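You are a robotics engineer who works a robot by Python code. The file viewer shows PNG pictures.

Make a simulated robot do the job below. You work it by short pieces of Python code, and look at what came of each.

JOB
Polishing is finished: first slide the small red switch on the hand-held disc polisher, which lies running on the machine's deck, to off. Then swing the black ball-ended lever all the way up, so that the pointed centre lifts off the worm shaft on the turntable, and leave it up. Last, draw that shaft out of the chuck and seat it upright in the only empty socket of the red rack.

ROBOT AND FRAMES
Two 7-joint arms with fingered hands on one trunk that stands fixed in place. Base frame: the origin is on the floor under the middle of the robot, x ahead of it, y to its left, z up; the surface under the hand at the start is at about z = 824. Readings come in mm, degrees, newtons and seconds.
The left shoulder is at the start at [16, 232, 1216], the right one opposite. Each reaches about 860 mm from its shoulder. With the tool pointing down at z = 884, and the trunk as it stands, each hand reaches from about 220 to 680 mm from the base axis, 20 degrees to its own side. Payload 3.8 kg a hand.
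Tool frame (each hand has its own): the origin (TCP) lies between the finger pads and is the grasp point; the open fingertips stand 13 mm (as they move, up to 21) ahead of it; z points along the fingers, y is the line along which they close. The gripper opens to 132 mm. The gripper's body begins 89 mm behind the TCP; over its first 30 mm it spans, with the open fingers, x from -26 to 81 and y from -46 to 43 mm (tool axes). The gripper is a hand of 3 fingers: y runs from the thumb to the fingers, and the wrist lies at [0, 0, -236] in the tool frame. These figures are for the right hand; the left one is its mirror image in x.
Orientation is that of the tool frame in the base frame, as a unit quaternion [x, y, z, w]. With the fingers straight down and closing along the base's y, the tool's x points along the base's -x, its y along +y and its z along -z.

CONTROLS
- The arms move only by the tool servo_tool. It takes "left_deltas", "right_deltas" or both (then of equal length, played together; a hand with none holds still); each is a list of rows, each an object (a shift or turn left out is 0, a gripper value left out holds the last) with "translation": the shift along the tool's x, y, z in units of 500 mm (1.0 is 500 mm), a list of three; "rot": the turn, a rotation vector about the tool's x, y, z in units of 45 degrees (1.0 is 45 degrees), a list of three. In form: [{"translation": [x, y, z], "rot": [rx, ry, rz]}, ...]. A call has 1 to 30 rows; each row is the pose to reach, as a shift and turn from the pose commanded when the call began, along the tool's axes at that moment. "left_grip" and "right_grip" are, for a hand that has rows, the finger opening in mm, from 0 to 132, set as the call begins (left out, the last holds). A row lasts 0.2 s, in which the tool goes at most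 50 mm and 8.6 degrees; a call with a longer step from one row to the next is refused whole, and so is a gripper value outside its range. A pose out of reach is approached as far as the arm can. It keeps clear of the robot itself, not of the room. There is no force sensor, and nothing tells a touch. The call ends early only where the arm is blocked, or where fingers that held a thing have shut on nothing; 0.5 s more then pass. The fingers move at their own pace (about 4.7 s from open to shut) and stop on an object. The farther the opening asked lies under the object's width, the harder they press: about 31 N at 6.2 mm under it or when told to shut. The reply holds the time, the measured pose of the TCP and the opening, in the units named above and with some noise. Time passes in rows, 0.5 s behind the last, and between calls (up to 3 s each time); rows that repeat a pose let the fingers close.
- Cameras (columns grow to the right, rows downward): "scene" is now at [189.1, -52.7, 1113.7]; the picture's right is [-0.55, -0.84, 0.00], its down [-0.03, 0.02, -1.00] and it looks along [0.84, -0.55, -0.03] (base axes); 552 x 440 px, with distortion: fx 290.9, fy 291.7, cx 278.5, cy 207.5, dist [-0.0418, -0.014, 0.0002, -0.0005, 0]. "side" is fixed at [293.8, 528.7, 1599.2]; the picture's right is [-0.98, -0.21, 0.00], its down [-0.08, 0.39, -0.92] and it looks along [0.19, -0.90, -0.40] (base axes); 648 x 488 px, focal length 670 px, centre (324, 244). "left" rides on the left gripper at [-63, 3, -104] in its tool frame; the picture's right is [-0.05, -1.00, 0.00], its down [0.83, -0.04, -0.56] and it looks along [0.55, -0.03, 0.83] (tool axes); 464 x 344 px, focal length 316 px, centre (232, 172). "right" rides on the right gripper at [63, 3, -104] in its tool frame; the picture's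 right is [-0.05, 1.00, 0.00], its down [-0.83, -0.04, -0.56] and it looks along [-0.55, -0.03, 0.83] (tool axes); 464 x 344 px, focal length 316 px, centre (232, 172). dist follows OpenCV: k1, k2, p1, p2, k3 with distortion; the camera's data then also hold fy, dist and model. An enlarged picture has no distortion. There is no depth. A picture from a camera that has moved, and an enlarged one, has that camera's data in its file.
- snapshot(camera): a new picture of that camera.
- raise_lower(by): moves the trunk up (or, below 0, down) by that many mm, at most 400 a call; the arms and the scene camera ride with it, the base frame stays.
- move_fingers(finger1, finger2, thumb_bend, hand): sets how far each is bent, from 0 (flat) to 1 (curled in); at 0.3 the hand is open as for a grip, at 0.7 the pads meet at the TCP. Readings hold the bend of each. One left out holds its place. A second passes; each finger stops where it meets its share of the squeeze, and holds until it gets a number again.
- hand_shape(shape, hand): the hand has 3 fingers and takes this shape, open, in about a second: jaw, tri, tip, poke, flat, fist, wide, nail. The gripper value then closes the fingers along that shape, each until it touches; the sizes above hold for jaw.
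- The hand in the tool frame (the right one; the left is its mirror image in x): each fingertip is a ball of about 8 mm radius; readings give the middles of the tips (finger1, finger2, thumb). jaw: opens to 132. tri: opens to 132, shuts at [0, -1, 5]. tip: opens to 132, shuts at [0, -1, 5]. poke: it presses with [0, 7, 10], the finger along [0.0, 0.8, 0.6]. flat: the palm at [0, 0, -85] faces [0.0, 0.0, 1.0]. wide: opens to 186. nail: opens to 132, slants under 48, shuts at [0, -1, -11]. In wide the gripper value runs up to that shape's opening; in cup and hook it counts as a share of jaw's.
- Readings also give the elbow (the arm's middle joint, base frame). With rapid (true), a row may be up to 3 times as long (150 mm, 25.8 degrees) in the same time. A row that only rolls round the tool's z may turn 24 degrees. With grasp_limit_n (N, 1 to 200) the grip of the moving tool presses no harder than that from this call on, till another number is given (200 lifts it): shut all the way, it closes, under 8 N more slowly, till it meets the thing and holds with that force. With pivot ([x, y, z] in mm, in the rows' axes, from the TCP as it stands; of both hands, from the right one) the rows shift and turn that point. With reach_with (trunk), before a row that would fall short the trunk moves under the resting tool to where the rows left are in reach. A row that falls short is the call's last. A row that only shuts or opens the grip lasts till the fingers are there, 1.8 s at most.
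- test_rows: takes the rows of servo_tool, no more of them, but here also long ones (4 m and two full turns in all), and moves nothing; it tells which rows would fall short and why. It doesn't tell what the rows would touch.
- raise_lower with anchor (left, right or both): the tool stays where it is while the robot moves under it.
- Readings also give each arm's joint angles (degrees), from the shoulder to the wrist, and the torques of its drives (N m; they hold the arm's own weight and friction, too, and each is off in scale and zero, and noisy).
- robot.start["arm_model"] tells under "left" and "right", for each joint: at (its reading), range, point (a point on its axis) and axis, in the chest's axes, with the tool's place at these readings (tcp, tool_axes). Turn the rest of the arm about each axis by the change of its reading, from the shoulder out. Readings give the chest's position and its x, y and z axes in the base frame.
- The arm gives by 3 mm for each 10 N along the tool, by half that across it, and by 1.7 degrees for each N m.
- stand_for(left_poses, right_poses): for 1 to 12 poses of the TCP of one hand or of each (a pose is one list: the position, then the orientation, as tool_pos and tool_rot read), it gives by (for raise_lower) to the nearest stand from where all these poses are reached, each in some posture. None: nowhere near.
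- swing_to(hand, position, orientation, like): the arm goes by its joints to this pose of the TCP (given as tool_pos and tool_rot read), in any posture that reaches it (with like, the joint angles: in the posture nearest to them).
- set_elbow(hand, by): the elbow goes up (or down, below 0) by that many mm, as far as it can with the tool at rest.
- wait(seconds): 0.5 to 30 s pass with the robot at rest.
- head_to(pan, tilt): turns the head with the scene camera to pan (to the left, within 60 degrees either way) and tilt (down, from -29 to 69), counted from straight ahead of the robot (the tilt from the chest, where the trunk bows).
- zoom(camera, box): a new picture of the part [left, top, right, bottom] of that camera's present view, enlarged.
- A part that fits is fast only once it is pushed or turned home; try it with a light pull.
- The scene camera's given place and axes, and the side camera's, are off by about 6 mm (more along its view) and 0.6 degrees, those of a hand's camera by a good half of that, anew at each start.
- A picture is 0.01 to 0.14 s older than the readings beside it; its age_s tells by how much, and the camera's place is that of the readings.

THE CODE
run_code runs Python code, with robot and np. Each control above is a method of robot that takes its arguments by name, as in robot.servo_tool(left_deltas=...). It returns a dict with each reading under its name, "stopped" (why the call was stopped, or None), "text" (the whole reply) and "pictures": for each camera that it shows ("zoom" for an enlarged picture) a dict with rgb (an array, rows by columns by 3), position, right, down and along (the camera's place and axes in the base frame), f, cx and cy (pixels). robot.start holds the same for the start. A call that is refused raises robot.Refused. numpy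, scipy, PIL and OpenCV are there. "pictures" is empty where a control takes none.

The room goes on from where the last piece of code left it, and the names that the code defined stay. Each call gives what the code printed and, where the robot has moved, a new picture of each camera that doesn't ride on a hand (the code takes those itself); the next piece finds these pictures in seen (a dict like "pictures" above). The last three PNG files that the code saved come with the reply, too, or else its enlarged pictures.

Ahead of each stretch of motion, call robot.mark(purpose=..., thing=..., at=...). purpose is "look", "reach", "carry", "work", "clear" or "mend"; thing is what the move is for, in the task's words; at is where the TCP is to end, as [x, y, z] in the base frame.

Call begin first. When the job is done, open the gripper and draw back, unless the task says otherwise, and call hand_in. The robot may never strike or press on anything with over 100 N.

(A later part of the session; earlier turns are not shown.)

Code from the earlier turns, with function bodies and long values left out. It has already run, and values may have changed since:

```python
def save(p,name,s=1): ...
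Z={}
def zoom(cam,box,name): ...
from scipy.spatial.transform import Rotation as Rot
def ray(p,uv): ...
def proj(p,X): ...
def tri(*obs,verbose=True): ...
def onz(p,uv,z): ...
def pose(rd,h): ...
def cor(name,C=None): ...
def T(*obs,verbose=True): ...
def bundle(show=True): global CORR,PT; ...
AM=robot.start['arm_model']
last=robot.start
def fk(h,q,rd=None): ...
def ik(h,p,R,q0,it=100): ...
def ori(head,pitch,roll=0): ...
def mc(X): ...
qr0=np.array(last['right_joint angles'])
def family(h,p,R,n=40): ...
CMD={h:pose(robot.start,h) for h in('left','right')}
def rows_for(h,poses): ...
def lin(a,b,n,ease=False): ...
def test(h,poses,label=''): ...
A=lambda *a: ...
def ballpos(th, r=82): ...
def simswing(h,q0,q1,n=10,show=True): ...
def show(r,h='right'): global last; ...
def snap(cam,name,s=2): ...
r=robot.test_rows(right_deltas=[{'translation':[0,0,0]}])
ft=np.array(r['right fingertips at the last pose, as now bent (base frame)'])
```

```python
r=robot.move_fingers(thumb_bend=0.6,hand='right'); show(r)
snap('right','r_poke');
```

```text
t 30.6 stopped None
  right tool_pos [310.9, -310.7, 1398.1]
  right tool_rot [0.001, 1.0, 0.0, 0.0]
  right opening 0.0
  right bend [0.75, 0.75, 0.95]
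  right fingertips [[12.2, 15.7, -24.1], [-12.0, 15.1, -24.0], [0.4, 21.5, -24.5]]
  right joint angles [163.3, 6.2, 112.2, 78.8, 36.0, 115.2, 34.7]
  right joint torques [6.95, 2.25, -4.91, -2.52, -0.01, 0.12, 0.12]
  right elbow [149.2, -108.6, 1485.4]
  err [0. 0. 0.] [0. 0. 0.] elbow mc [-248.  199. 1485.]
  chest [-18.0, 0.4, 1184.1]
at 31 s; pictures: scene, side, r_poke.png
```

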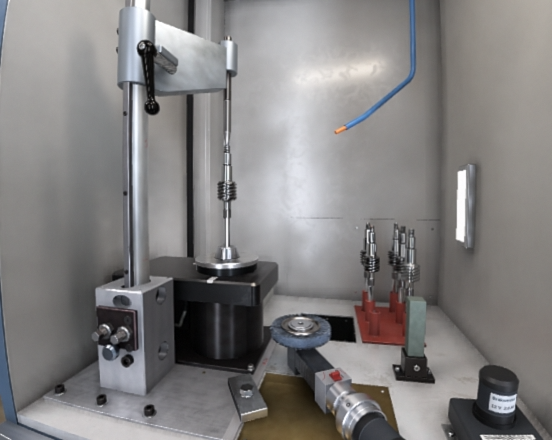

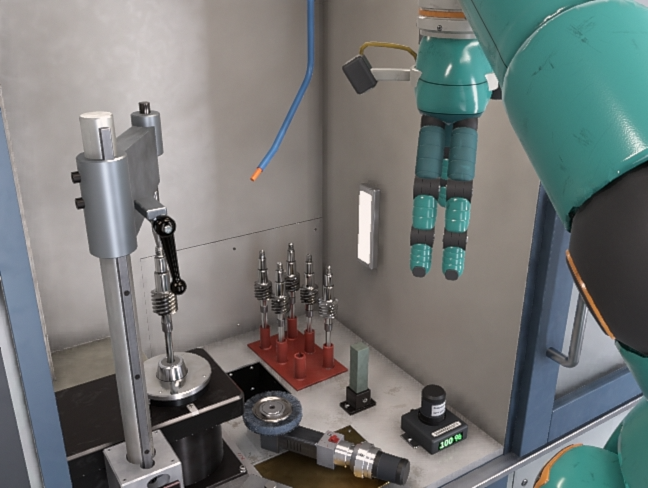

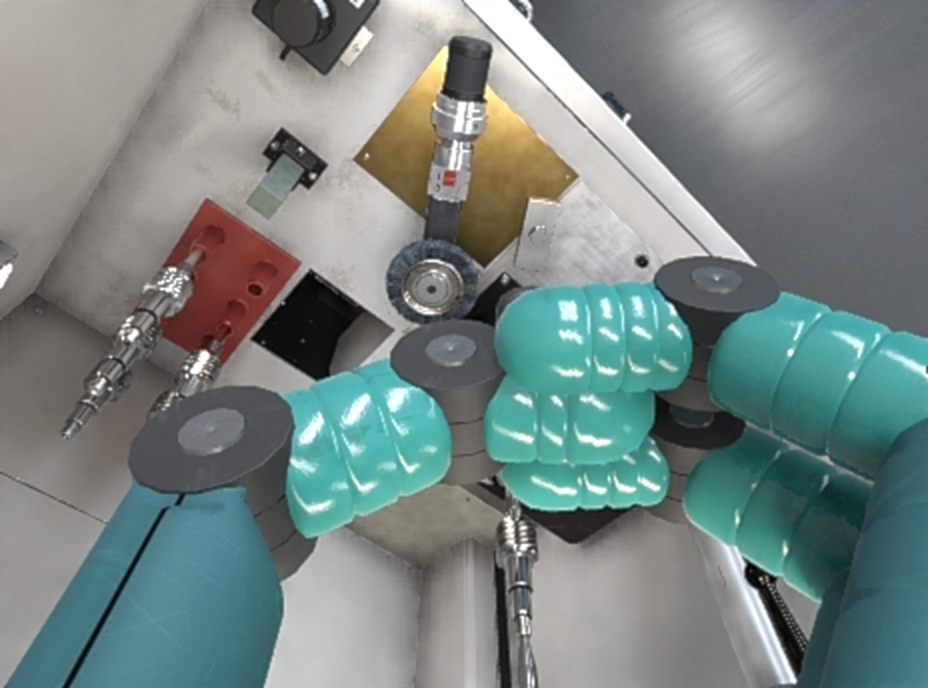

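```python
robot.mark(purpose='mend',thing='thumb wedged between the fingers',at=[311,-311,1398])
r=robot.move_fingers(finger1=0.3,finger2=0.3,thumb_bend=0.55,hand='right'); show(r)
snap('right','r_poke');
```

```text
t 32.2 stopped None
  right tool_pos [310.9, -310.7, 1398.1]
  right tool_rot [0.001, 1.0, 0.0, 0.0]
  right opening 23.7
  right bend [0.62, 0.62, 0.65]
  right fingertips [[12.7, 25.3, -7.1], [-11.9, 25.4, -7.2], [-0.4, -10.7, -3.7]]
  right joint angles [163.3, 6.1, 112.2, 78.8, 36.0, 115.2, 34.7]
  right joint torques [6.96, 2.28, -4.78, -2.43, -0.01, 0.11, 0.13]
  right elbow [149.2, -108.6, 1485.4]
  err [0. 0. 0.] [0. 0. 0.] elbow mc [-248.  199. 1485.]
  chest [-18.0, 0.4, 1184.1]
at 32 s; pictures: scene, side, r_poke.png
```

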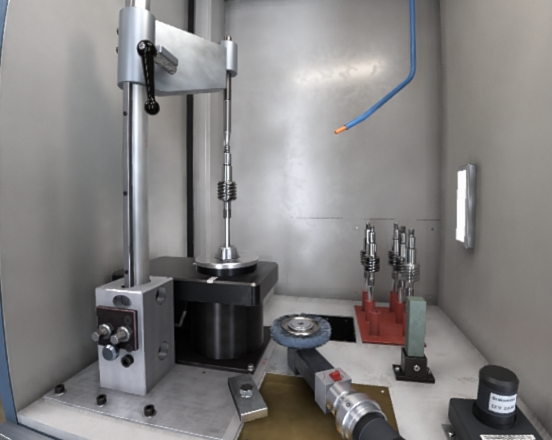

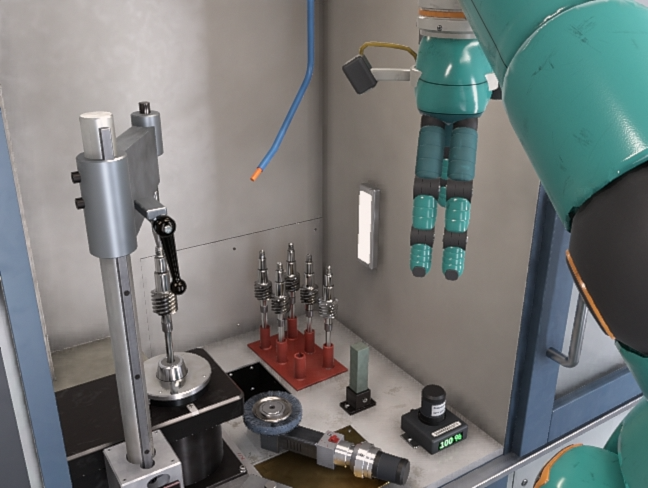

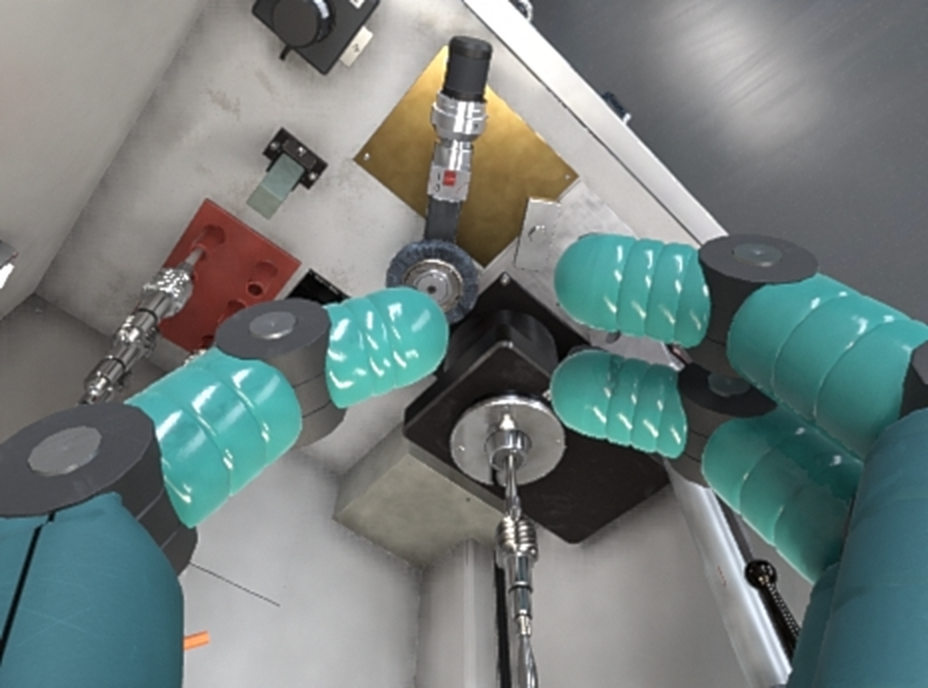

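```python
r=robot.test_rows(right_deltas=[{'translation':[0,0,0]}])
ft=np.array(r['right fingertips at the last pose, as now bent (base frame)']);print((ft-CMD['right'][0])@CMD['right'][1])
ax=(PT['c1']+PT['c2']-PT['c3']-PT['c4']);ax[2]=0;ax/=np.linalg.norm(ax);print(ax,np.degrees(np.arctan2(ax[1],ax[0])))
Rsw=ori(-20,48,0);th=A(0,-33,10)
tipgoal=PT['nub']-ax*28;tipgoal[2]=950
pre=tipgoal-Rsw@th
for seed in ([25,-15,25,126,150,92,-90],[20,-5,15,130,160,100,-80]):
    q1,e=ik('right',pre,Rsw,seed);print(q1,e);simswing('right',qr0,q1)
    q2,e=ik('right',PT['nub']+A(0,0,4)-Rsw@th,Rsw,q1);print(q2,e,fk('right',q2)[2][[3,5]])
```

```text
[[ 13.05  73.67   7.1 ]
 [-10.95  73.72   7.1 ]
 [  0.83 -34.3    5.1 ]]
[ 0.98 -0.21  0.  ] -12.251084456690133
[  28.16  -10.76   28.89  140.58  163.7   109.43 -105.16] 0.00263837790354202
0.0 tcp [ 310. -311. 1397.] dev 0 z [-0.  0. -1.] mc tcp [   9.  171. 1397.] wrist [   9.  171. 1633.] elbow [-249.  199. 1485.] [ 149. -108. 1485.]
0.1 tcp [ 351. -327. 1333.] dev 26 z [ 0.01  0.08 -1.  ] mc tcp [  49.  189. 1333.] wrist [  60.  174. 1569.] elbow [-203.  244. 1443.] [ 213. -110. 1443.]
0.2 tcp [ 382. -350. 1272.] dev 48 z [ 0.06  0.08 -0.99] mc tcp [  87.  195. 1272.] wrist [  91.  171. 1508.] elbow [-161.  277. 1388.] [ 266. -115. 1388.]
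0.3 tcp [ 405. -378. 1217.] dev 69 z [ 0.12  0.03 -0.99] mc tcp [ 123.  190. 1217.] wrist [ 107.  165. 1452.] elbow [-128.  299. 1324.] [ 305. -124. 1324.]
0.4 tcp [ 419. -408. 1169.] dev 90 z [ 0.19 -0.08 -0.98] mc tcp [ 154.  180. 1169.] wrist [ 111.  161. 1400.] elbow [-104.  308. 1252.] [ 328. -135. 1252.]
0.5 tcp [ 428. -434. 1129.] dev 108 z [ 0.25 -0.2  -0.95] mc tcp [ 179.  167. 1129.] wrist [ 104.  159. 1353.] elbow [ -91.  304. 1178.] [ 335. -146. 1178.]
0.6 tcp [ 434. -451. 1094.] dev 119 z [ 0.31 -0.32 -0.9 ] mc tcp [ 195.  160. 1094.] wrist [  90.  160. 1306.] elbow [ -90.  288. 1105.] [ 324. -158. 1105.]
0.7 tcp [ 438. -454. 1063.] dev 117 z [ 0.39 -0.39 -0.83] mc tcp [ 200.  161. 1063.] wrist [  69.  161. 1260.] elbow [-102.  262. 1036.] [ 297. -168. 1036.]
0.8 tcp [ 439. -439. 1030.] dev 98 z [ 0.48 -0.41 -0.78] mc tcp [ 190.  172. 1030.] wrist [  42.  161. 1214.] elbow [-126.  227.  975.] [ 255. -176.  975.]
0.9 tcp [ 433. -405.  994.] dev 59 z [ 0.56 -0.35 -0.75] mc tcp [162. 191. 994.] wrist [   9.  156. 1171.] elbow [-160.  185.  926.] [ 201. -181.  926.]
1.0 tcp [ 415. -355.  957.] dev 0 z [ 0.63 -0.23 -0.74] mc tcp [114. 214. 957.] wrist [ -30.  146. 1133.] elbow [-204.  139.  891.] [ 138. -182.  891.]
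[  25.65  -19.18   35.1   130.92  164.     91.47 -110.02] 0.1611605751763321 [[ 115.06 -141.18  893.01]
 [ 293.46 -306.63 1066.93]]
[  27.9   -10.34   28.52  140.58  164.    109.57 -104.61] 0.11689641581513062
0.0 tcp [ 310. -311. 1397.] dev 0 z [-0.  0. -1.] mc tcp [   9.  171. 1397.] wrist [   9.  171. 1633.] elbow [-249.  199. 1485.] [ 149. -108. 1485.]
0.1 tcp [ 351. -327. 1333.] dev 27 z [ 0.01  0.08 -1.  ] mc tcp [  49.  188. 1333.] wrist [  60.  174. 1569.] elbow [-202.  243. 1443.] [ 213. -110. 1443.]
0.2 tcp [ 382. -350. 1273.] dev 49 z [ 0.06  0.08 -0.99] mc tcp [  87.  194. 1273.] wrist [  92.  170. 1508.] elbow [-161.  277. 1388.] [ 266. -116. 1388.]
0.3 tcp [ 404. -379. 1217.] dev 70 z [ 0.12  0.03 -0.99] mc tcp [ 123.  190. 1217.] wrist [ 108.  164. 1452.] elbow [-127.  299. 1323.] [ 305. -125. 1323.]
0.4 tcp [ 419. -409. 1169.] dev 91 z [ 0.19 -0.08 -0.98] mc tcp [ 155.  179. 1169.] wrist [ 111.  160. 1401.] elbow [-103.  307. 1252.] [ 329. -136. 1252.]
0.5 tcp [ 428. -436. 1129.] dev 110 z [ 0.25 -0.2  -0.95] mc tcp [ 180.  166. 1129.] wrist [ 104.  158. 1353.] elbow [ -90.  304. 1178.] [ 335. -148. 1178.]
0.6 tcp [ 434. -453. 1095.] dev 121 z [ 0.31 -0.32 -0.89] mc tcp [ 196.  158. 1095.] wrist [  90.  159. 1306.] elbow [ -89.  288. 1104.] [ 324. -159. 1104.]
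0.7 tcp [ 438. -455. 1064.] dev 119 z [ 0.39 -0.4  -0.83] mc tcp [ 201.  160. 1064.] wrist [  69.  161. 1260.] elbow [-100.  261. 1035.] [ 297. -170. 1035.]
0.8 tcp [ 439. -440. 1031.] dev 99 z [ 0.48 -0.41 -0.78] mc tcp [ 191.  171. 1031.] wrist [  42.  160. 1215.] elbow [-124.  225.  975.] [ 255. -178.  975.]
0.9 tcp [ 433. -406.  995.] dev 60 z [ 0.56 -0.36 -0.75] mc tcp [163. 191. 995.] wrist [   9.  156. 1171.] elbow [-159.  183.  925.] [ 201. -183.  925.]
1.0 tcp [ 415. -355.  957.] dev 0 z [ 0.63 -0.23 -0.74] mc tcp [113. 214. 957.] wrist [ -30.  146. 1133.] elbow [-203.  137.  890.] [ 137. -184.  890.]
[  25.72  -19.24   35.21  130.93  164.     91.46 -110.12] 0.050279977552227836 [[ 115.29 -140.85  893.2 ]
 [ 293.43 -306.76 1066.95]]
at 35 s; pictures: scene, side
```

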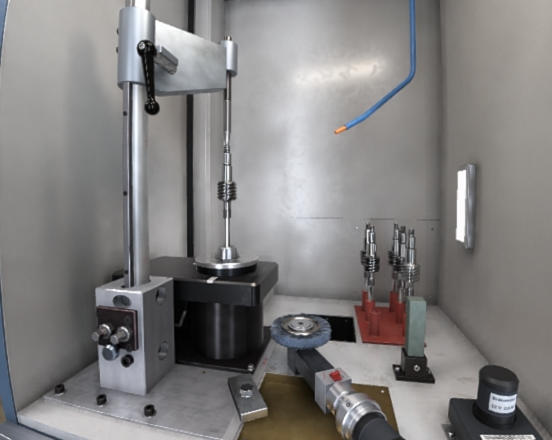

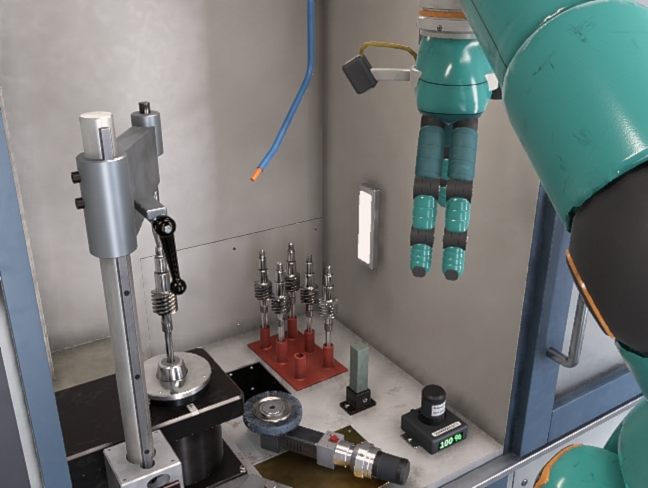

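```python
th=A(0,-34.3,5)
def ik_el(h,p,R,q0,j,val):
    q=np.array(q0,float); sv=AM[h]['range'][j]; AM[h]['range'][j]=[val-.005,val+.005]; q[j]=val
    try: out=ik(h,p,R,q)
    finally: AM[h]['range'][j]=sv
    return out
for hd in(-30,-38,-45):
  for pt,zz in((42,940),(50,884)):
    R_=ori(hd,pt,0);g=PT['nub']-ax*16;g[2]=zz
    for j2 in(-2,-10):
        q,e=ik_el('right',g-R_@th,R_,[25,-15,25,126,150,92,-90],1,j2);print(hd,pt,zz,np.round(q),round(e,1),np.round(fk('right',q)[2][3]),np.round(fk('right',q)[2][5]))
```

```text
-30 42 940 [ 17.  -2.  12. 138. 160. 100. -81.] 0.0 [  88. -231.  868.] [ 271. -269. 1102.]
-30 42 940 [ 19. -10.  17. 138. 156.  97. -89.] 0.1 [  94. -187.  875.] [ 271. -269. 1102.]
-30 50 884 [ 15.  -2.  14. 132. 164.  99. -79.] 0.0 [  78. -233.  866.] [ 292. -281. 1069.]
-30 50 884 [ 18. -10.  20. 132. 159.  97. -87.] 0.0 [  87. -189.  872.] [ 292. -281. 1069.]
-38 42 940 [ 18.  -2.   7. 137. 151. 102. -73.] 0.0 [  93. -228.  870.] [ 281. -245. 1101.]
-38 42 940 [ 19. -10.  12. 137. 147.  98. -80.] 0.0 [  95. -185.  875.] [ 282. -245. 1102.]
-38 50 884 [ 16.  -2.  10. 130. 156. 101. -70.] 0.0 [  82. -230.  867.] [ 301. -260. 1069.]
-38 50 884 [ 18. -10.  15. 131. 152.  98. -78.] 0.0 [  87. -187.  873.] [ 301. -260. 1069.]
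-45 42 940 [ 19.  -2.   4. 134. 143. 105. -66.] 0.0 [ 101. -225.  872.] [ 293. -226. 1101.]
-45 42 940 [ 20. -10.   8. 134. 139.  99. -73.] 0.0 [ 100. -182.  877.] [ 293. -226. 1101.]
-45 50 884 [ 17.  -2.   7. 129. 150. 104. -63.] 0.0 [  88. -228.  869.] [ 310. -243. 1069.]
-45 50 884 [ 18. -10.  12. 129. 145.  99. -71.] 0.0 [  91. -185.  874.] [ 310. -243. 1069.]
at 35 s; pictures: none, as the robot has not moved
```

```python
R_=ori(-42,42,0);g=PT['nub']-ax*18;g[2]=948;pre=g-R_@th
q1,e=ik_el('right',pre,R_,[25,-15,25,126,150,92,-90],1,-1);print(q1,e,simswing('right',qr0,q1))
robot.mark(purpose='reach',thing='red switch on the disc polisher',at=pre.round().tolist())
try:
    r=robot.swing_to(hand='right',position=pre.tolist(),orientation=Rot.from_matrix(R_).as_quat().tolist(),like=q1.tolist())
    CMD['right']=(pre,R_); show(r); print(r['text'][:300])
    snap('right','r1')
except robot.Refused as ex: print('refused',ex)
```

```text
0.0 tcp [ 310. -311. 1397.] dev 0 z [-0.  0. -1.] mc tcp [   9.  171. 1397.] wrist [   9.  171. 1633.] elbow [-249.  199. 1485.] [ 149. -108. 1485.]
0.1 tcp [ 342. -343. 1338.] dev 32 z [-0.    0.04 -1.  ] mc tcp [  54.  170. 1338.] wrist [  61.  164. 1574.] elbow [-196.  242. 1443.] [ 217. -115. 1443.]
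0.2 tcp [ 363. -380. 1284.] dev 64 z [ 0.02  0.   -1.  ] mc tcp [  95.  159. 1284.] wrist [  91.  154. 1520.] elbow [-149.  273. 1387.] [ 272. -127. 1387.]
0.3 tcp [ 375. -419. 1239.] dev 97 z [ 0.05 -0.11 -0.99] mc tcp [ 131.  140. 1239.] wrist [ 103.  150. 1474.] elbow [-110.  292. 1319.] [ 313. -142. 1319.]
0.4 tcp [ 382. -455. 1204.] dev 128 z [ 0.07 -0.27 -0.96] mc tcp [ 161.  120. 1204.] wrist [ 103.  153. 1431.] elbow [ -82.  297. 1245.] [ 336. -158. 1245.]
0.5 tcp [ 389. -482. 1177.] dev 152 z [ 0.09 -0.45 -0.89] mc tcp [ 185.  106. 1177.] wrist [  94.  165. 1387.] elbow [ -66.  288. 1166.] [ 341. -175. 1166.]
0.6 tcp [ 400. -495. 1153.] dev 163 z [ 0.14 -0.6  -0.79] mc tcp [ 203.  105. 1153.] wrist [  79.  183. 1338.] elbow [ -65.  266. 1089.] [ 326. -192. 1089.]
0.7 tcp [ 416. -489. 1123.] dev 157 z [ 0.22 -0.7  -0.68] mc tcp [ 210.  120. 1123.] wrist [  56.  201. 1283.] elbow [ -77.  232. 1017.] [ 293. -207. 1017.]
0.8 tcp [ 431. -463. 1080.] dev 130 z [ 0.33 -0.72 -0.61] mc tcp [ 202.  149. 1080.] wrist [  25.  213. 1223.] elbow [-104.  187.  954.] [ 243. -219.  954.]
0.9 tcp [ 435. -417. 1021.] dev 78 z [ 0.46 -0.65 -0.6 ] mc tcp [ 171.  184. 1021.] wrist [ -15.  216. 1163.] elbow [-143.  136.  905.] [ 178. -227.  905.]
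1.0 tcp [ 416. -352.  951.] dev 0 z [ 0.55 -0.5  -0.67] mc tcp [112. 217. 951.] wrist [ -63.  208. 1109.] elbow [-194.   80.  873.] [ 103. -231.  873.]
[ 19.7   -1.     4.81 136.34 146.66 105.61 -69.09] 0.006375759199866686 (np.float64(163.35749772528794), np.float64(105.02977112579488))
t 40.7 stopped stopped (right hand): the arm was blocked; the commanded pose is now the measured one
  right tool_pos [262.8, -189.2, 1540.2]
  right tool_rot [-0.525, -0.104, 0.646, 0.544]
  right opening 92.3
  right bend [0.3, 0.3, 0.45]
  right fingertips [[11.7, 74.0, 4.7], [-12.1, 74.4, 4.6], [-0.3, -32.7, 4.0]]
  right joint angles [87.8, 61.9, -31.2, 86.6, 32.4, 84.1, -9.6]
  right joint torques [9.1, 7.65, 7.66, 0.81, 0.46, -0.25, 0.15]
  right elbow [272.1, -441.0, 1243.6]
  err [-153.39  162.31  588.85] [121.46 100.13  63.59] elbow mc [  74.   52. 1244.]
  chest [-16.8, 2.5, 1184.6]
time: 40.7
left_tool_pos: [305.1, 8.6, 1396.0]
left_tool_rot: [0.0, 1.0, 0.0, 0.0]
left_opening: 132.2
left_shape: jaw
left_bend: [0.3, 0.3, 0.3]
left_fingertips: [[-11.7, 73.8, 4.5], [12.3, 74.6, 4.6], [0.5, -75.4, 4.2]]
left_joint angles: [151.2, 39.7, -83.4, 65.3, -38.1, 115.2, -20.4]
left_joint
at 41 s; pictures: scene, side, r1.png
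```

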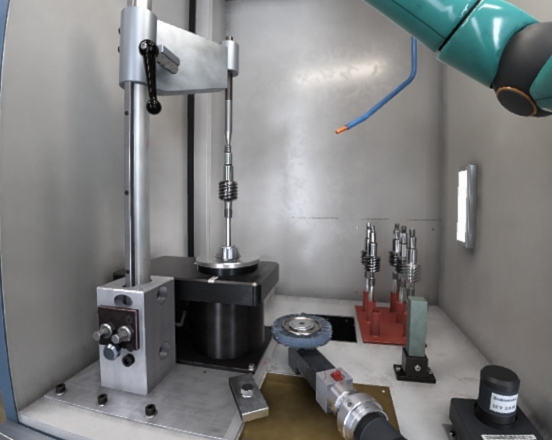

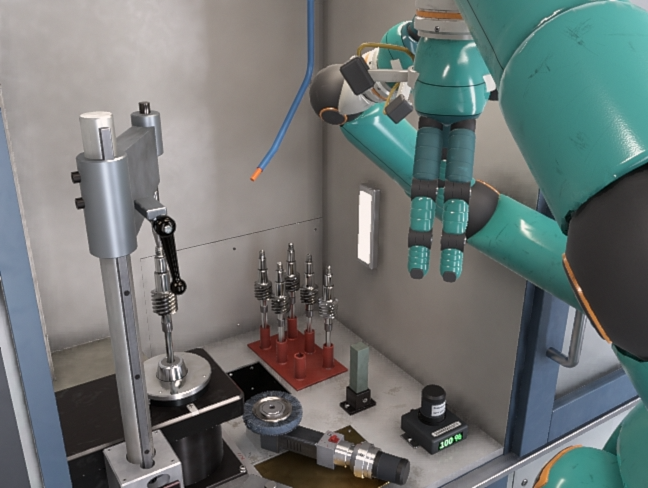

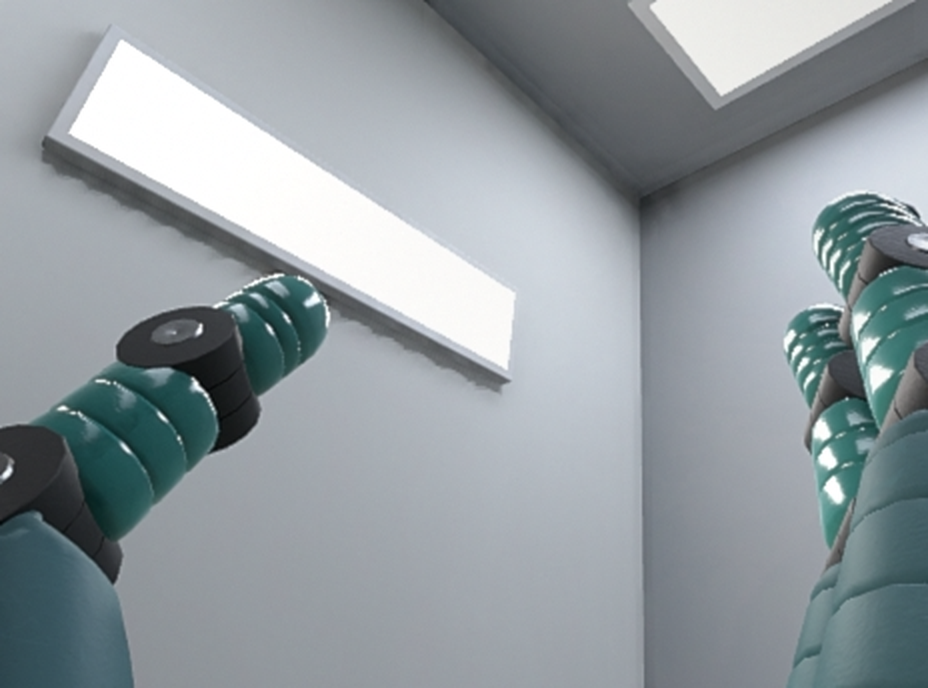

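```python
CMD['right']=pose(last,'right')
robot.mark(purpose='mend',thing='right arm off the door post',at=CMD['right'][0].round().tolist())
r=robot.set_elbow(hand='right',by=-75); show(r,'both')
q=np.array(r['right_joint angles']);p,R,P,_=fk('right',q);print(p,R[:,2]);print(P,[mc(x) for x in P])
```

```text
t 42.5 stopped None
  left tool_pos [304.0, 6.3, 1396.4]
  left tool_rot [0.0, 1.0, 0.001, 0.001]
  left opening 132.2
  left bend [0.3, 0.3, 0.3]
  left fingertips [[-11.7, 73.8, 4.5], [12.3, 74.6, 4.6], [0.5, -75.4, 4.2]]
  left joint angles [151.4, 39.8, -83.3, 65.3, -38.1, 115.3, -20.3]
  left joint torques [10.01, 3.7, 3.54, -3.7, -0.07, -0.06, 0.0]
  left elbow [196.2, 244.1, 1486.4]
  err [ 0.5 -0.4  0.2] [ 0.11 -0.    0.  ] elbow mc [-465.  481. 1486.]
  right tool_pos [259.3, -192.1, 1540.5]
  right tool_rot [-0.526, -0.107, 0.645, 0.544]
  right opening 92.3
  right bend [0.3, 0.3, 0.45]
  right fingertips [[11.7, 74.0, 4.7], [-12.1, 74.4, 4.6], [-0.3, -32.7, 4.0]]
  right joint angles [81.0, 39.7, -0.1, 86.3, 2.9, 76.3, 14.7]
  right joint torques [11.7, 5.25, 3.01, 1.72, 0.29, -0.37, 0.07]
  right elbow [321.3, -363.0, 1175.5]
  err [-3.5 -2.9  0.3] [ 0.17 -0.32  0.11] elbow mc [  53.  142. 1176.]
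  chest [-17.1, -0.5, 1183.3]
[ 260.25 -192.22 1541.11] [-0.79  0.43  0.42]
[[   2.75 -174.4  1180.78]
 [  24.73 -238.32 1194.53]
 [ 111.96 -277.83 1181.29]
 [ 323.65 -361.43 1177.3 ]
 [ 381.23 -348.73 1257.74]
 [ 448.1  -294.88 1440.99]
 [ 404.43 -270.91 1464.28]] [array([-304.83,   48.68, 1180.78]), array([-243.99,   19.23, 1194.53]), array([-154.49,   53.29, 1181.29]), array([  54. ,  144.6, 1177.3]), array([  85.56,  194.4 , 1257.74]), array([  94.47,  279.79, 1440.99]), array([  46.69,  265.7 , 1464.28])]
at 43 s; pictures: scene, side
```

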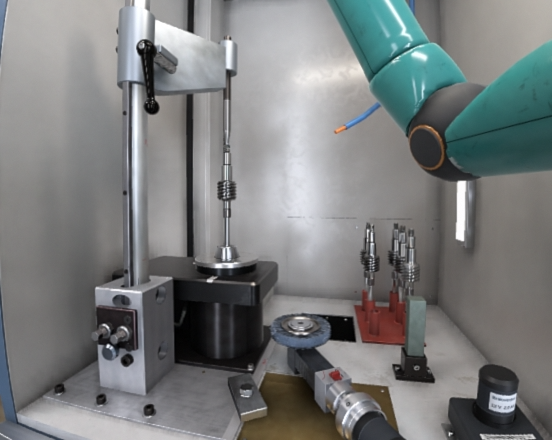

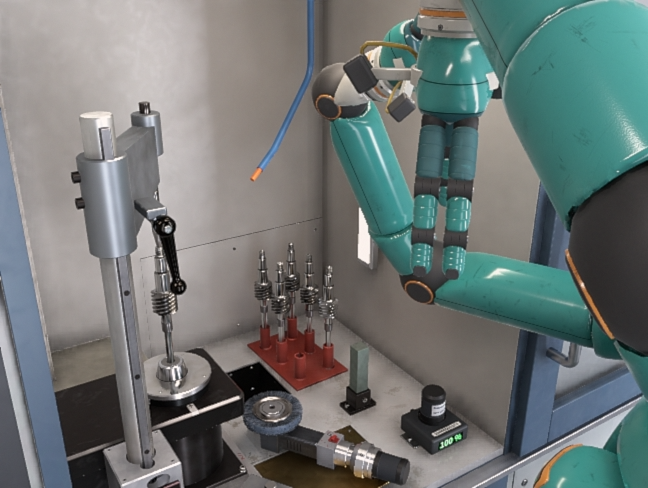

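```python
CMD['right']=pose(last,'right')
qc=np.array(last['right_joint angles'])
R_=ori(-25,42,0);g=PT['nub']-ax*18;g[2]=948;pre=g-R_@th
q1,e=ik_el('right',pre,R_,[20,-5,15,135,-15,-98,95],1,0);print(q1,e,simswing('right',qc,q1))
def jpath(h,q0,q1,n):
    p0,R0_=fk(h,q0)[:2];dp=CMD[h][0]-p0;dR=Rot.from_matrix(CMD[h][1]@R0_.T).as_rotvec();out=[]
    for i in range(1,n+1):
        p,R=fk(h,q0+(q1-q0)*i/n)[:2];out.append((p+dp*(1-i/n),(Rot.from_rotvec(dR*(1-i/n))*Rot.from_matrix(R)).as_matrix()))
    return out
def steps(h,poses):
    ps=[CMD[h]]+list(poses)
    return max(np.linalg.norm(b[0]-a[0]) for a,b in zip(ps,ps[1:])),max(np.degrees(Rot.from_matrix(a[1].T@b[1]).magnitude()) for a,b in zip(ps,ps[1:]))
pp=jpath('right',qc,q1,28);print(steps('right',pp));test('right',pp[:22]);test('right',pp)
def minnorm(h,q,poses):
    for p,R in poses: q,e=ik(h,p,R,q)
    return q,e
for k in (6,12,18,24,28):
    q,e=minnorm('right',qc,pp[:k]);print(k,np.round(q),round(e,1),np.round(mc(fk('right',q)[2][3])))
```

```text
0.0 tcp [ 260. -192. 1541.] dev 0 z [-0.79  0.43  0.42] mc tcp [-111.  219. 1541.] wrist [  94.  280. 1441.] elbow [  54.  145. 1177.] [ 324. -361. 1177.]
0.1 tcp [ 311. -178. 1556.] dev 54 z [-0.59  0.44  0.67] mc tcp [ -85.  264. 1556.] wrist [  88.  290. 1396.] elbow [  47.  149. 1136.] [ 322. -353. 1136.]
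0.2 tcp [ 371. -176. 1554.] dev 112 z [-0.32  0.41  0.85] mc tcp [ -44.  309. 1554.] wrist [  79.  294. 1353.] elbow [  35.  150. 1095.] [ 314. -344. 1095.]
0.3 tcp [ 436. -186. 1533.] dev 168 z [-0.01  0.35  0.94] mc tcp [   9.  347. 1533.] wrist [  69.  292. 1312.] elbow [  19.  147. 1055.] [ 301. -335. 1055.]
0.4 tcp [ 497. -208. 1490.] dev 215 z [0.31 0.25 0.92] mc tcp [  67.  376. 1490.] wrist [  57.  284. 1273.] elbow [  -1.  141. 1016.] [ 282. -325. 1016.]
0.5 tcp [ 547. -237. 1424.] dev 245 z [0.59 0.12 0.8 ] mc tcp [ 123.  391. 1424.] wrist [  44.  271. 1236.] elbow [-25. 132. 981.] [ 259. -315.  981.]
0.6 tcp [ 577. -271. 1340.] dev 252 z [ 0.82 -0.02  0.58] mc tcp [ 169.  388. 1340.] wrist [  30.  254. 1204.] elbow [-53. 120. 949.] [ 231. -303.  949.]
0.7 tcp [ 582. -306. 1242.] dev 231 z [ 0.95 -0.15  0.29] mc tcp [ 197.  367. 1242.] wrist [  14.  233. 1174.] elbow [-84. 107. 922.] [ 200. -290.  922.]
0.8 tcp [ 558. -335. 1138.] dev 180 z [ 0.97 -0.25 -0.05] mc tcp [ 200.  330. 1138.] wrist [  -3.  210. 1149.] elbow [-118.   93.  899.] [ 166. -276.  899.]
0.9 tcp [ 504. -354. 1038.] dev 101 z [ 0.87 -0.31 -0.38] mc tcp [ 176.  278. 1038.] wrist [ -22.  185. 1127.] elbow [-154.   78.  881.] [ 130. -261.  881.]
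1.0 tcp [ 424. -358.  951.] dev 0 z [ 0.67 -0.31 -0.67] mc tcp [122. 218. 951.] wrist [ -42.  158. 1110.] elbow [-192.   64.  868.] [  93. -244.  868.]
[  17.77    0.     15.15  139.99  -13.28 -101.88   95.74] 0.0025097953745214794 (np.float64(251.66397884230065), np.float64(157.59500007045426))
(np.float64(42.37657555743306), np.float64(8.396507374003408))
 every row is in reach
right 
 right hand would fall short: row 26 (row 26: joint 7 at its end (1 is at the shoulder); short by 35.0 mm and 294.0 degrees; another posture of the arm reaches the last pose; with reach_with the robot looks for a place from which the rows are in reach)
right 
6 [67. 37. -2. 98. 12. 39. 22.] 0.0 [  46.  127. 1100.]
12 [ 54.  23.   6. 109.  22.  -0.  24.] 0.0 [  -8.  139. 1005.]
18 [ 46.  -6.  25. 121.  10. -39.  30.] 0.0 [-138.  198.  943.]
24 [ 40. -23.  36. 133. -12. -70.  50.] 0.0 [-231.  212.  931.]
28 [ 29. -23.  32. 141. -24. -93.  70.] 0.0 [-259.  174.  904.]
at 45 s; pictures: scene, side
```

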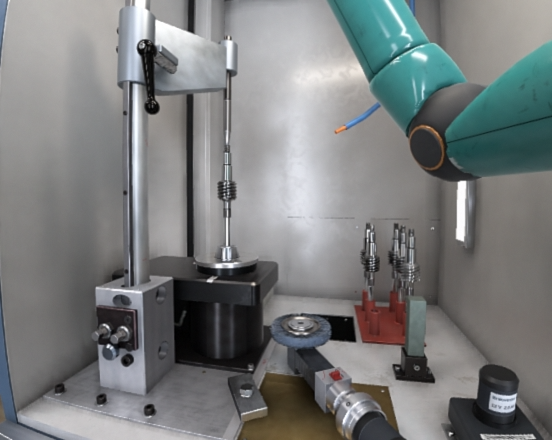

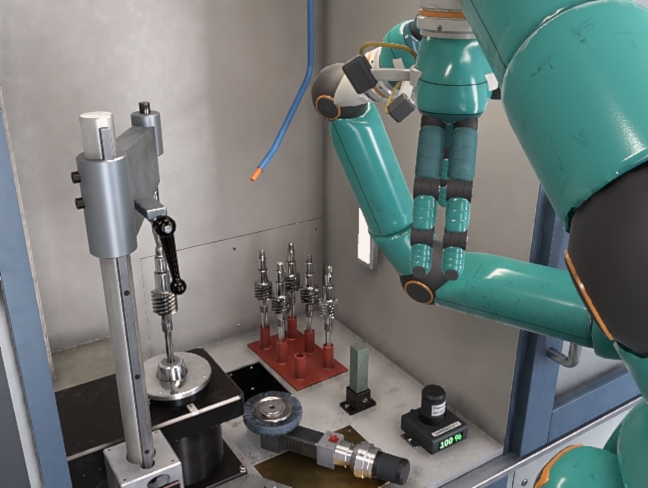

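```python
def go(left=None,right=None,verbose=True,**kw):
    global last
    a={}
    if left: a['left_deltas']=rows_for('left',left)
    if right: a['right_deltas']=rows_for('right',right)
    r=robot.servo_tool(**a,**kw); last=r
    for h,ps in(('left',left),('right',right)):
        if ps:
            CMD[h]=(np.array(ps[-1][0],float),ps[-1][1])
            p,R=pose(r,h)
            if verbose: print(h,'t',r['time'],'tcp',p,'err',p-CMD[h][0],Rot.from_matrix(R@CMD[h][1].T).as_rotvec(degrees=True),'\n   q',r[h+'_joint angles'],'elbow mc',np.round(mc(r[h+'_elbow'])),'open',r[h+'_opening'],'\n   tq',r[h+'_joint torques'],'chest',r['chest position'])
            if r['stopped']: CMD[h]=(p,R)
    if r['stopped']: print('STOPPED',r['stopped'])
    extra=[l for l in r['text'].split('\n') if not l.startswith(('time','left_','right_','trunk tr','chest','head'))]
    if extra: print(extra)
    return r
robot.mark(purpose='mend',thing='right hand back toward the red switch',at=pre.round().tolist())
r=go(right=pp[:4])
```

```text
right t 46.4 tcp [ 335.8 -175.5 1556.6] err [ 1.03  0.39 -0.26] [0.06 0.23 0.14] 
   q [72.0, 38.1, -2.3, 93.8, 8.4, 51.3, 20.2] elbow mc [  52.  131. 1126.] open 92.3 
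   tq [11.95, 5.05, 4.21, 2.48, 0.27, -0.28, 0.15] chest [-17.0, -0.2, 1183.3]
["right joints allow a turn about the tool's z of: [190.0, -240.0]"]
at 46 s; pictures: scene, side
```

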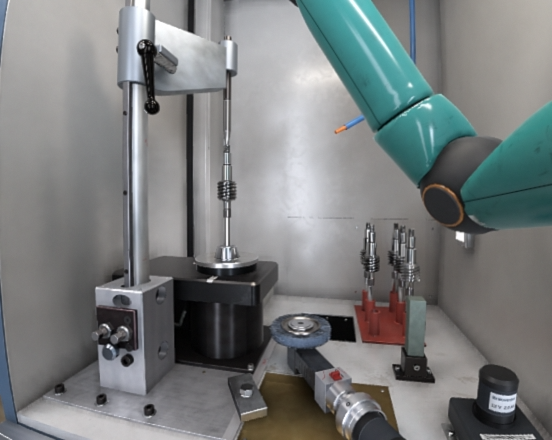

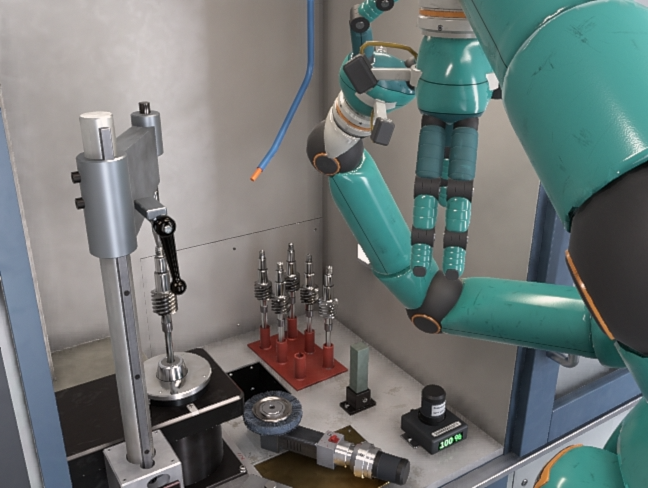

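```python
def sim(h,q,poses,start=None,sub=4,every=0):
    q=np.array(q,float);prev=start or CMD[h];Q=[]
    for i,ps in enumerate(poses):
        for p,R in lin(prev,ps,sub): q,e=ik(h,p,R,q,20)
        prev=ps;Q.append(q)
        if every and (i%every==every-1 or i==len(poses)-1):
            P=fk(h,q)[2];print(i+1,np.round(q),round(e,1),'tcp',np.round(ps[0]),'elbow',np.round(P[3]),'mc',np.round(mc(P[3])[:2]),'wrist',np.round(P[5]),np.round(mc(P[5])[:2]))
    return Q
Q=sim('right',qc,pp[:4],start=fk('right',qc)[:2],every=4)
qn=np.array(last['right_joint angles'])
Q=sim('right',qn,pp[4:],every=3)
for qm in ([50,20,8,112,0,0,60],[50,15,8,112,-10,0,70],[50,20,8,112,-10,0,70]):
    qm=np.array(qm,float);print(qm)
    pa=[fk('right',qn+(qm-qn)*i/9)[:2] for i in range(1,10)]+[fk('right',qm+(q1-qm)*i/16)[:2] for i in range(1,17)]
    print(steps('right',pa));Q=sim('right',qn,pa,every=3)
```

```text
4 [72. 38. -2. 94.  8. 51. 20.] 0.1 tcp [ 335. -176. 1557.] elbow [ 313. -369. 1126.] mc [ 52. 132.] wrist [ 449. -278. 1377.] [ 83. 292.]
3 [ 65.  36.  -2. 100.  14.  32.  23.] 0.1 tcp [ 403. -180. 1546.] elbow [ 302. -367. 1086.] mc [ 42. 125.] wrist [ 443. -270. 1331.] [ 73. 293.]
6 [ 58.  30.   2. 106.  19.  13.  24.] 0.1 tcp [ 471. -197. 1511.] elbow [ 287. -349. 1039.] mc [ 20. 127.] wrist [ 431. -266. 1288.] [ 62. 288.]
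9 [ 52.  18.   9. 111.  21.  -7.  24.] 0.2 tcp [ 530. -226. 1450.] elbow [ 269. -303.  989.] mc [-26. 147.] wrist [ 413. -265. 1248.] [ 48. 276.]
12 [ 48.   4.  18. 117.  16. -27.  28.] 0.2 tcp [ 571. -261. 1366.] elbow [ 244. -235.  953.] mc [-92. 178.] wrist [ 391. -266. 1212.] [ 34. 259.]
15 [ 45.  -9.  27. 123.   6. -44.  34.] 0.2 tcp [ 583. -299. 1263.] elbow [ 217. -172.  939.] mc [-156.  202.] wrist [ 364. -270. 1180.] [ 17. 238.]
18 [ 43. -19.  34. 129.  -5. -59.  42.] 0.1 tcp [ 563. -331. 1153.] elbow [ 190. -124.  937.] mc [-209.  217.] wrist [ 334. -274. 1152.] [ -1. 213.]
21 [ 37. -23.  35. 135. -16. -75.  56.] 0.1 tcp [ 509. -353. 1044.] elbow [ 160. -112.  924.] mc [-239.  204.] wrist [ 301. -279. 1128.] [-21. 186.]
24 [ 29. -23.  33. 141. -24. -93.  70.] 0.1 tcp [ 424. -358.  951.] elbow [ 124. -118.  904.] mc [-259.  174.] wrist [ 265. -284. 1110.] [-43. 158.]
[ 50.  20.   8. 112.   0.   0.  60.]
(np.float64(40.646674197137656), np.float64(8.000482347024091))
3 [ 65.  36.  -3. 100.  15.  35.  26.] 0.1 tcp [ 396. -178. 1541.] elbow [ 300. -369. 1086.] mc [ 43. 122.] wrist [ 444. -268. 1328.] [ 73. 296.]
6 [ 57.  31.   0. 106.  23.  18.  29.] 0.1 tcp [ 455. -195. 1506.] elbow [ 283. -357. 1038.] mc [ 23. 119.] wrist [ 431. -266. 1282.] [ 62. 288.]
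9 [ 50.  20.   8. 112.  29.   0.  31.] 0.2 tcp [ 509. -227. 1450.] elbow [ 261. -315.  984.] mc [-23. 133.] wrist [ 411. -268. 1239.] [ 49. 272.]
12 [ 46.   5.  17. 117.  23. -21.  32.] 0.2 tcp [ 555. -255. 1375.] elbow [ 240. -246.  949.] mc [-87. 167.] wrist [ 390. -269. 1207.] [ 35. 257.]
15 [ 44.  -7.  26. 123.  13. -40.  38.] 0.2 tcp [ 577. -288. 1282.] elbow [ 216. -183.  935.] mc [-149.  194.] wrist [ 365. -271. 1178.] [ 19. 238.]
18 [ 42. -17.  33. 128.   1. -56.  44.] 0.1 tcp [ 569. -320. 1178.] elbow [ 191. -136.  933.] mc [-199.  210.] wrist [ 338. -275. 1153.] [  2. 216.]
21 [ 39. -23.  36. 134. -11. -70.  53.] 0.1 tcp [ 527. -346. 1073.] elbow [ 167. -110.  929.] mc [-235.  210.] wrist [ 308. -278. 1132.] [-16. 192.]
24 [ 31. -23.  33. 139. -21. -87.  67.] 0.1 tcp [ 454. -358.  979.] elbow [ 135. -117.  910.] mc [-253.  183.] wrist [ 276. -282. 1115.] [-36. 167.]
25 [ 29. -23.  32. 141. -24. -93.  70.] 0.1 tcp [ 424. -358.  951.] elbow [ 124. -118.  904.] mc [-259.  174.] wrist [ 265. -284. 1110.] [-43. 158.]
[ 50.  15.   8. 112. -10.   0.  70.]
(np.float64(39.586542440501674), np.float64(8.588955887155201))
3 [ 65.  36.  -4. 100.  15.  35.  26.] 0.1 tcp [ 398. -167. 1536.] elbow [ 301. -367. 1085.] mc [ 42. 124.] wrist [ 446. -261. 1324.] [ 69. 302.]
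6 [ 57.  29.  -1. 106.  24.  18.  30.] 0.1 tcp [ 459. -181. 1499.] elbow [ 285. -349. 1034.] mc [ 17. 126.] wrist [ 433. -252. 1275.] [ 53. 299.]
9 [ 50.  15.   8. 112.  29.   0.  31.] 0.2 tcp [ 513. -216. 1442.] elbow [ 261. -288.  975.] mc [-42. 152.] wrist [ 413. -249. 1230.] [ 37. 287.]
12 [ 47.  -1.  19. 117.  23. -21.  31.] 0.0 tcp [ 556. -254. 1369.] elbow [ 237. -210.  948.] mc [-115.  189.] wrist [ 391. -255. 1200.] [ 26. 267.]
15 [ 46. -14.  29. 123.  11. -38.  36.] 0.2 tcp [ 576. -293. 1277.] elbow [ 213. -147.  944.] mc [-177.  217.] wrist [ 366. -262. 1174.] [ 13. 245.]
18 [ 46. -23.  38. 129.  -1. -53.  42.] 0.1 tcp [ 566. -326. 1174.] elbow [ 191. -104.  948.] mc [-222.  232.] wrist [ 338. -269. 1150.] [ -2. 220.]
21 [ 38. -23.  35. 134. -13. -69.  57.] 0.1 tcp [ 524. -349. 1071.] elbow [ 164. -111.  927.] mc [-237.  208.] wrist [ 308. -276. 1131.] [-18. 194.]
24 [ 31. -23.  33. 139. -21. -87.  68.] 0.1 tcp [ 453. -358.  978.] elbow [ 134. -117.  909.] mc [-253.  182.] wrist [ 276. -282. 1114.] [-36. 167.]
25 [ 29. -23.  32. 141. -24. -93.  70.] 0.1 tcp [ 424. -358.  951.] elbow [ 124. -118.  904.] mc [-259.  174.] wrist [ 265. -284. 1110.] [-43. 158.]
[ 50.  20.   8. 112. -10.   0.  70.]
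(np.float64(40.21273180827721), np.float64(8.164077993489805))
3 [ 65.  37.  -4. 100.  15.  35.  27.] 0.1 tcp [ 397. -171. 1538.] elbow [ 299. -375. 1089.] mc [ 46. 118.] wrist [ 444. -268. 1328.] [ 73. 296.]
6 [ 57.  33.  -1. 106.  23.  18.  31.] 0.1 tcp [ 457. -188. 1503.] elbow [ 282. -364. 1042.] mc [ 27. 113.] wrist [ 431. -266. 1282.] [ 62. 288.]
9 [ 50.  20.   8. 112.  28.   0.  32.] 0.2 tcp [ 509. -227. 1450.] elbow [ 261. -315.  984.] mc [-23. 133.] wrist [ 411. -268. 1239.] [ 49. 272.]
12 [ 47.   3.  19. 117.  22. -21.  32.] 0.0 tcp [ 553. -265. 1378.] elbow [ 241. -234.  950.] mc [-95. 175.] wrist [ 390. -269. 1207.] [ 35. 257.]
15 [ 46. -10.  28. 123.  11. -38.  37.] 0.2 tcp [ 574. -303. 1285.] elbow [ 217. -166.  941.] mc [-160.  207.] wrist [ 365. -271. 1178.] [ 19. 238.]
18 [ 45. -20.  36. 129.  -1. -53.  43.] 0.1 tcp [ 565. -335. 1181.] elbow [ 194. -118.  943.] mc [-210.  224.] wrist [ 338. -275. 1153.] [  2. 216.]
21 [ 39. -23.  36. 134. -13. -69.  56.] 0.1 tcp [ 524. -355. 1074.] elbow [ 167. -110.  929.] mc [-235.  210.] wrist [ 308. -278. 1132.] [-16. 192.]
24 [ 31. -23.  33. 139. -22. -87.  67.] 0.1 tcp [ 453. -360.  979.] elbow [ 135. -117.  910.] mc [-253.  183.] wrist [ 276. -282. 1115.] [-36. 167.]
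25 [ 29. -23.  32. 141. -24. -93.  70.] 0.1 tcp [ 424. -358.  951.] elbow [ 124. -118.  904.] mc [-259.  174.] wrist [ 265. -284. 1110.] [-43. 158.]
at 46 s; pictures: none, as the robot has not moved
```

```python
from scipy.interpolate import CubicSpline
best=[]
for j2m in (15,22):
 for j5m in (0,15,30):
  for j7m in (30,60,85):
   for j5n in (-5,15):
    qm=np.array([51,j2m,6,112,j5m,0,j7m],float);qm2=(qm+q1)/2;qm2[4]=j5n
    cs=CubicSpline([0,10,18,26],[qn,qm,qm2,q1],bc_type='natural')
    pa=[fk('right',cs(i))[:2] for i in range(1,27)]
    Q=sim('right',qn,pa,sub=2);E=np.array([mc(fk('right',q)[2][3]) for q in Q])
    print(j2m,j5m,j7m,j5n,np.round(steps('right',pa),1),'wmin',round(E[E[:,0]>-80,1].min()),'j2min',round(min(q[1] for q in Q)),np.round(Q[-1]))
```

```text
15 0 30 -5 [41.1  8.8] wmin 137 j2min -23 [ 29. -23.  32. 141. -24. -93.  70.]
15 0 30 15 [48.2 10.6] wmin 136 j2min -23 [ 28. -23.  32. 141. -24. -93.  70.]
15 0 60 -5 [41.1  8. ] wmin 133 j2min -23 [ 28. -23.  32. 141. -24. -93.  70.]
15 0 60 15 [48.2  9.8] wmin 131 j2min -23 [ 28. -23.  32. 141. -23. -94.  71.]
15 0 85 -5 [41.1 10.5] wmin 125 j2min -23 [ 28. -23.  32. 141. -24. -93.  70.]
15 0 85 15 [48.2  9.8] wmin 123 j2min -21 [ 27. -21.  30. 141. -23. -95.  73.]
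15 15 30 -5 [40.4  8.7] wmin 139 j2min -23 [ 28. -23.  32. 141. -24. -93.  70.]
15 15 30 15 [46.6 10.2] wmin 138 j2min -23 [ 29. -23.  32. 141. -24. -93.  70.]
15 15 60 -5 [40.4  9.5] wmin 136 j2min -23 [ 28. -23.  32. 141. -24. -93.  70.]
15 15 60 15 [46.6  9.4] wmin 135 j2min -21 [ 27. -21.  30. 141. -23. -94.  72.]
15 15 85 -5 [40.4 12.5] wmin 132 j2min -23 [ 28. -23.  32. 141. -24. -93.  70.]
15 15 85 15 [46.6 11.7] wmin 129 j2min -18 [ 25. -18.  28. 140. -22. -95.  75.]
15 30 30 -5 [40.7  8.8] wmin 142 j2min -23 [ 29. -23.  32. 141. -24. -93.  70.]
15 30 30 15 [45.2  9.8] wmin 141 j2min -22 [ 28. -22.  32. 141. -23. -94.  71.]
15 30 60 -5 [40.7 11.7] wmin 138 j2min -23 [ 29. -23.  32. 141. -24. -93.  70.]
15 30 60 15 [45.2 10.7] wmin 137 j2min -19 [ 26. -19.  29. 140. -22. -95.  75.]
15 30 85 -5 [40.7 14.7] wmin 136 j2min -23 [ 28. -23.  32. 141. -24. -93.  70.]
15 30 85 15 [45.2 13.8] wmin 135 j2min -16 [ 24. -16.  26. 140. -21. -97.  78.]
22 0 30 -5 [41.7  9. ] wmin 127 j2min -23 [ 29. -23.  32. 141. -24. -93.  70.]
22 0 30 15 [48.  10.6] wmin 125 j2min -22 [ 28. -22.  32. 141. -23. -94.  71.]
22 0 60 -5 [41.6  8.2] wmin 115 j2min -23 [ 29. -23.  32. 141. -24. -93.  70.]
22 0 60 15 [48.   9.8] wmin 113 j2min -20 [ 26. -20.  29. 141. -22. -95.  74.]
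22 0 85 -5 [41.6  9.9] wmin 105 j2min -23 [ 28. -23.  32. 141. -24. -93.  70.]
22 0 85 15 [48.   9.3] wmin 103 j2min -18 [ 25. -18.  27. 140. -22. -96.  76.]
22 15 30 -5 [41.1  8.9] wmin 130 j2min -23 [ 28. -23.  32. 141. -24. -93.  70.]
22 15 30 15 [46.5 10.3] wmin 130 j2min -21 [ 27. -21.  30. 141. -23. -94.  73.]
22 15 60 -5 [41.1  8.7] wmin 121 j2min -23 [ 28. -23.  32. 141. -24. -93.  70.]
22 15 60 15 [46.5  9.4] wmin 120 j2min -18 [ 25. -18.  28. 140. -22. -96.  76.]
22 15 85 -5 [41.1 11.8] wmin 110 j2min -23 [ 29. -23.  32. 141. -24. -93.  70.]
22 15 85 15 [46.5 11. ] wmin 109 j2min -16 [ 24. -16.  26. 140. -21. -97.  79.]
22 30 30 -5 [40.7  8.8] wmin 129 j2min -23 [ 29. -23.  32. 141. -24. -93.  70.]
22 30 30 15 [45.2  9.9] wmin 128 j2min -20 [ 26. -20.  29. 141. -22. -95.  74.]
22 30 60 -5 [40.7 10.8] wmin 127 j2min -23 [ 28. -23.  32. 141. -24. -93.  70.]
22 30 60 15 [45.2  9.9] wmin 126 j2min -16 [ 24. -16.  26. 140. -21. -96.  78.]
22 30 85 -5 [40.7 13.9] wmin 116 j2min -23 [ 28. -23.  32. 141. -24. -93.  70.]
22 30 85 15 [45.2 13. ] wmin 114 j2min -13 [ 23. -13.  24. 140. -20. -98.  81.]
at 46 s; pictures: none, as the robot has not moved
```

```python
qm=np.array([51,19,6,112,18,0,52],float);qm2=(qm+q1)/2;qm2[4]=13
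cs=CubicSpline([0,11,20,30],[qn,qm,qm2,q1],bc_type='natural')
pa=[fk('right',cs(i))[:2] for i in range(1,31)]
pa=[(p,Rot.from_matrix(R).as_matrix()) for p,R in pa]; pa[-1]=(pre,R_)
print(steps('right',pa));Q=sim('right',qn,pa,every=2);test('right',pa[:20])
```

```text
(np.float64(35.678627843784504), np.float64(7.308043609700952))
2 [68. 36. -2. 97. 14. 43. 24.] 0.1 tcp [ 365. -181. 1553.] elbow [ 309. -362. 1102.] mc [ 44. 134.] wrist [ 449. -267. 1349.] [ 75. 300.]
4 [ 64.  33.  -1. 100.  19.  35.  27.] 0.1 tcp [ 395. -188. 1543.] elbow [ 303. -355. 1077.] mc [ 35. 134.] wrist [ 444. -260. 1323.] [ 67. 301.]
6 [ 60.  30.  -0. 104.  24.  26.  30.] 0.1 tcp [ 427. -194. 1526.] elbow [ 295. -347. 1051.] mc [ 24. 134.] wrist [ 437. -255. 1298.] [ 58. 300.]
8 [ 57.  27.   1. 107.  29.  17.  33.] 0.1 tcp [ 460. -199. 1502.] elbow [ 284. -336. 1025.] mc [  8. 135.] wrist [ 428. -252. 1274.] [ 50. 296.]
10 [ 53.  22.   4. 110.  33.   6.  34.] 0.1 tcp [ 491. -203. 1471.] elbow [ 272. -319.  999.] mc [-13. 138.] wrist [ 418. -251. 1252.] [ 42. 289.]
12 [ 49.  16.   8. 114.  35.  -6.  36.] 0.1 tcp [ 521. -205. 1432.] elbow [ 258. -293.  974.] mc [-41. 146.] wrist [ 406. -252. 1231.] [ 34. 280.]
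14 [ 46.   9.  12. 117.  34. -20.  39.] 0.1 tcp [ 547. -208. 1385.] elbow [ 243. -262.  953.] mc [-74. 157.] wrist [ 393. -255. 1211.] [ 27. 269.]
16 [ 44.   3.  16. 120.  30. -33.  44.] 0.1 tcp [ 566. -213. 1331.] elbow [ 227. -234.  937.] mc [-105.  165.] wrist [ 379. -258. 1194.] [ 20. 256.]
18 [ 41.  -2.  19. 123.  24. -45.  49.] 0.1 tcp [ 576. -221. 1272.] elbow [ 210. -213.  926.] mc [-131.  168.] wrist [ 364. -262. 1178.] [ 12. 243.]
20 [ 39.  -6.  21. 126.  18. -55.  54.] 0.1 tcp [ 577. -235. 1212.] elbow [ 194. -197.  917.] mc [-155.  168.] wrist [ 348. -266. 1163.] [  4. 229.]
22 [ 36.  -9.  23. 129.  11. -65.  58.] 0.1 tcp [ 568. -256. 1153.] elbow [ 178. -182.  909.] mc [-176.  167.] wrist [ 332. -270. 1150.] [ -5. 215.]
24 [ 34. -12.  25. 132.   3. -74.  62.] 0.1 tcp [ 548. -281. 1096.] elbow [ 162. -168.  904.] mc [-197.  166.] wrist [ 316. -274. 1138.] [-14. 201.]
26 [ 31. -15.  27. 135.  -5. -81.  65.] 0.1 tcp [ 518. -308. 1042.] elbow [ 147. -155.  901.] mc [-217.  165.] wrist [ 299. -277. 1127.] [-23. 187.]
28 [ 29. -18.  28. 138. -14. -88.  69.] 0.1 tcp [ 476. -335.  994.] elbow [ 133. -142.  899.] mc [-236.  164.] wrist [ 282. -280. 1118.] [-33. 172.]
30 [ 27. -21.  30. 141. -23. -94.  73.] 0.1 tcp [ 424. -358.  951.] elbow [ 120. -130.  898.] mc [-254.  163.] wrist [ 265. -284. 1110.] [-43. 158.]
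 every row is in reach
right
at 49 s; pictures: scene, side
```

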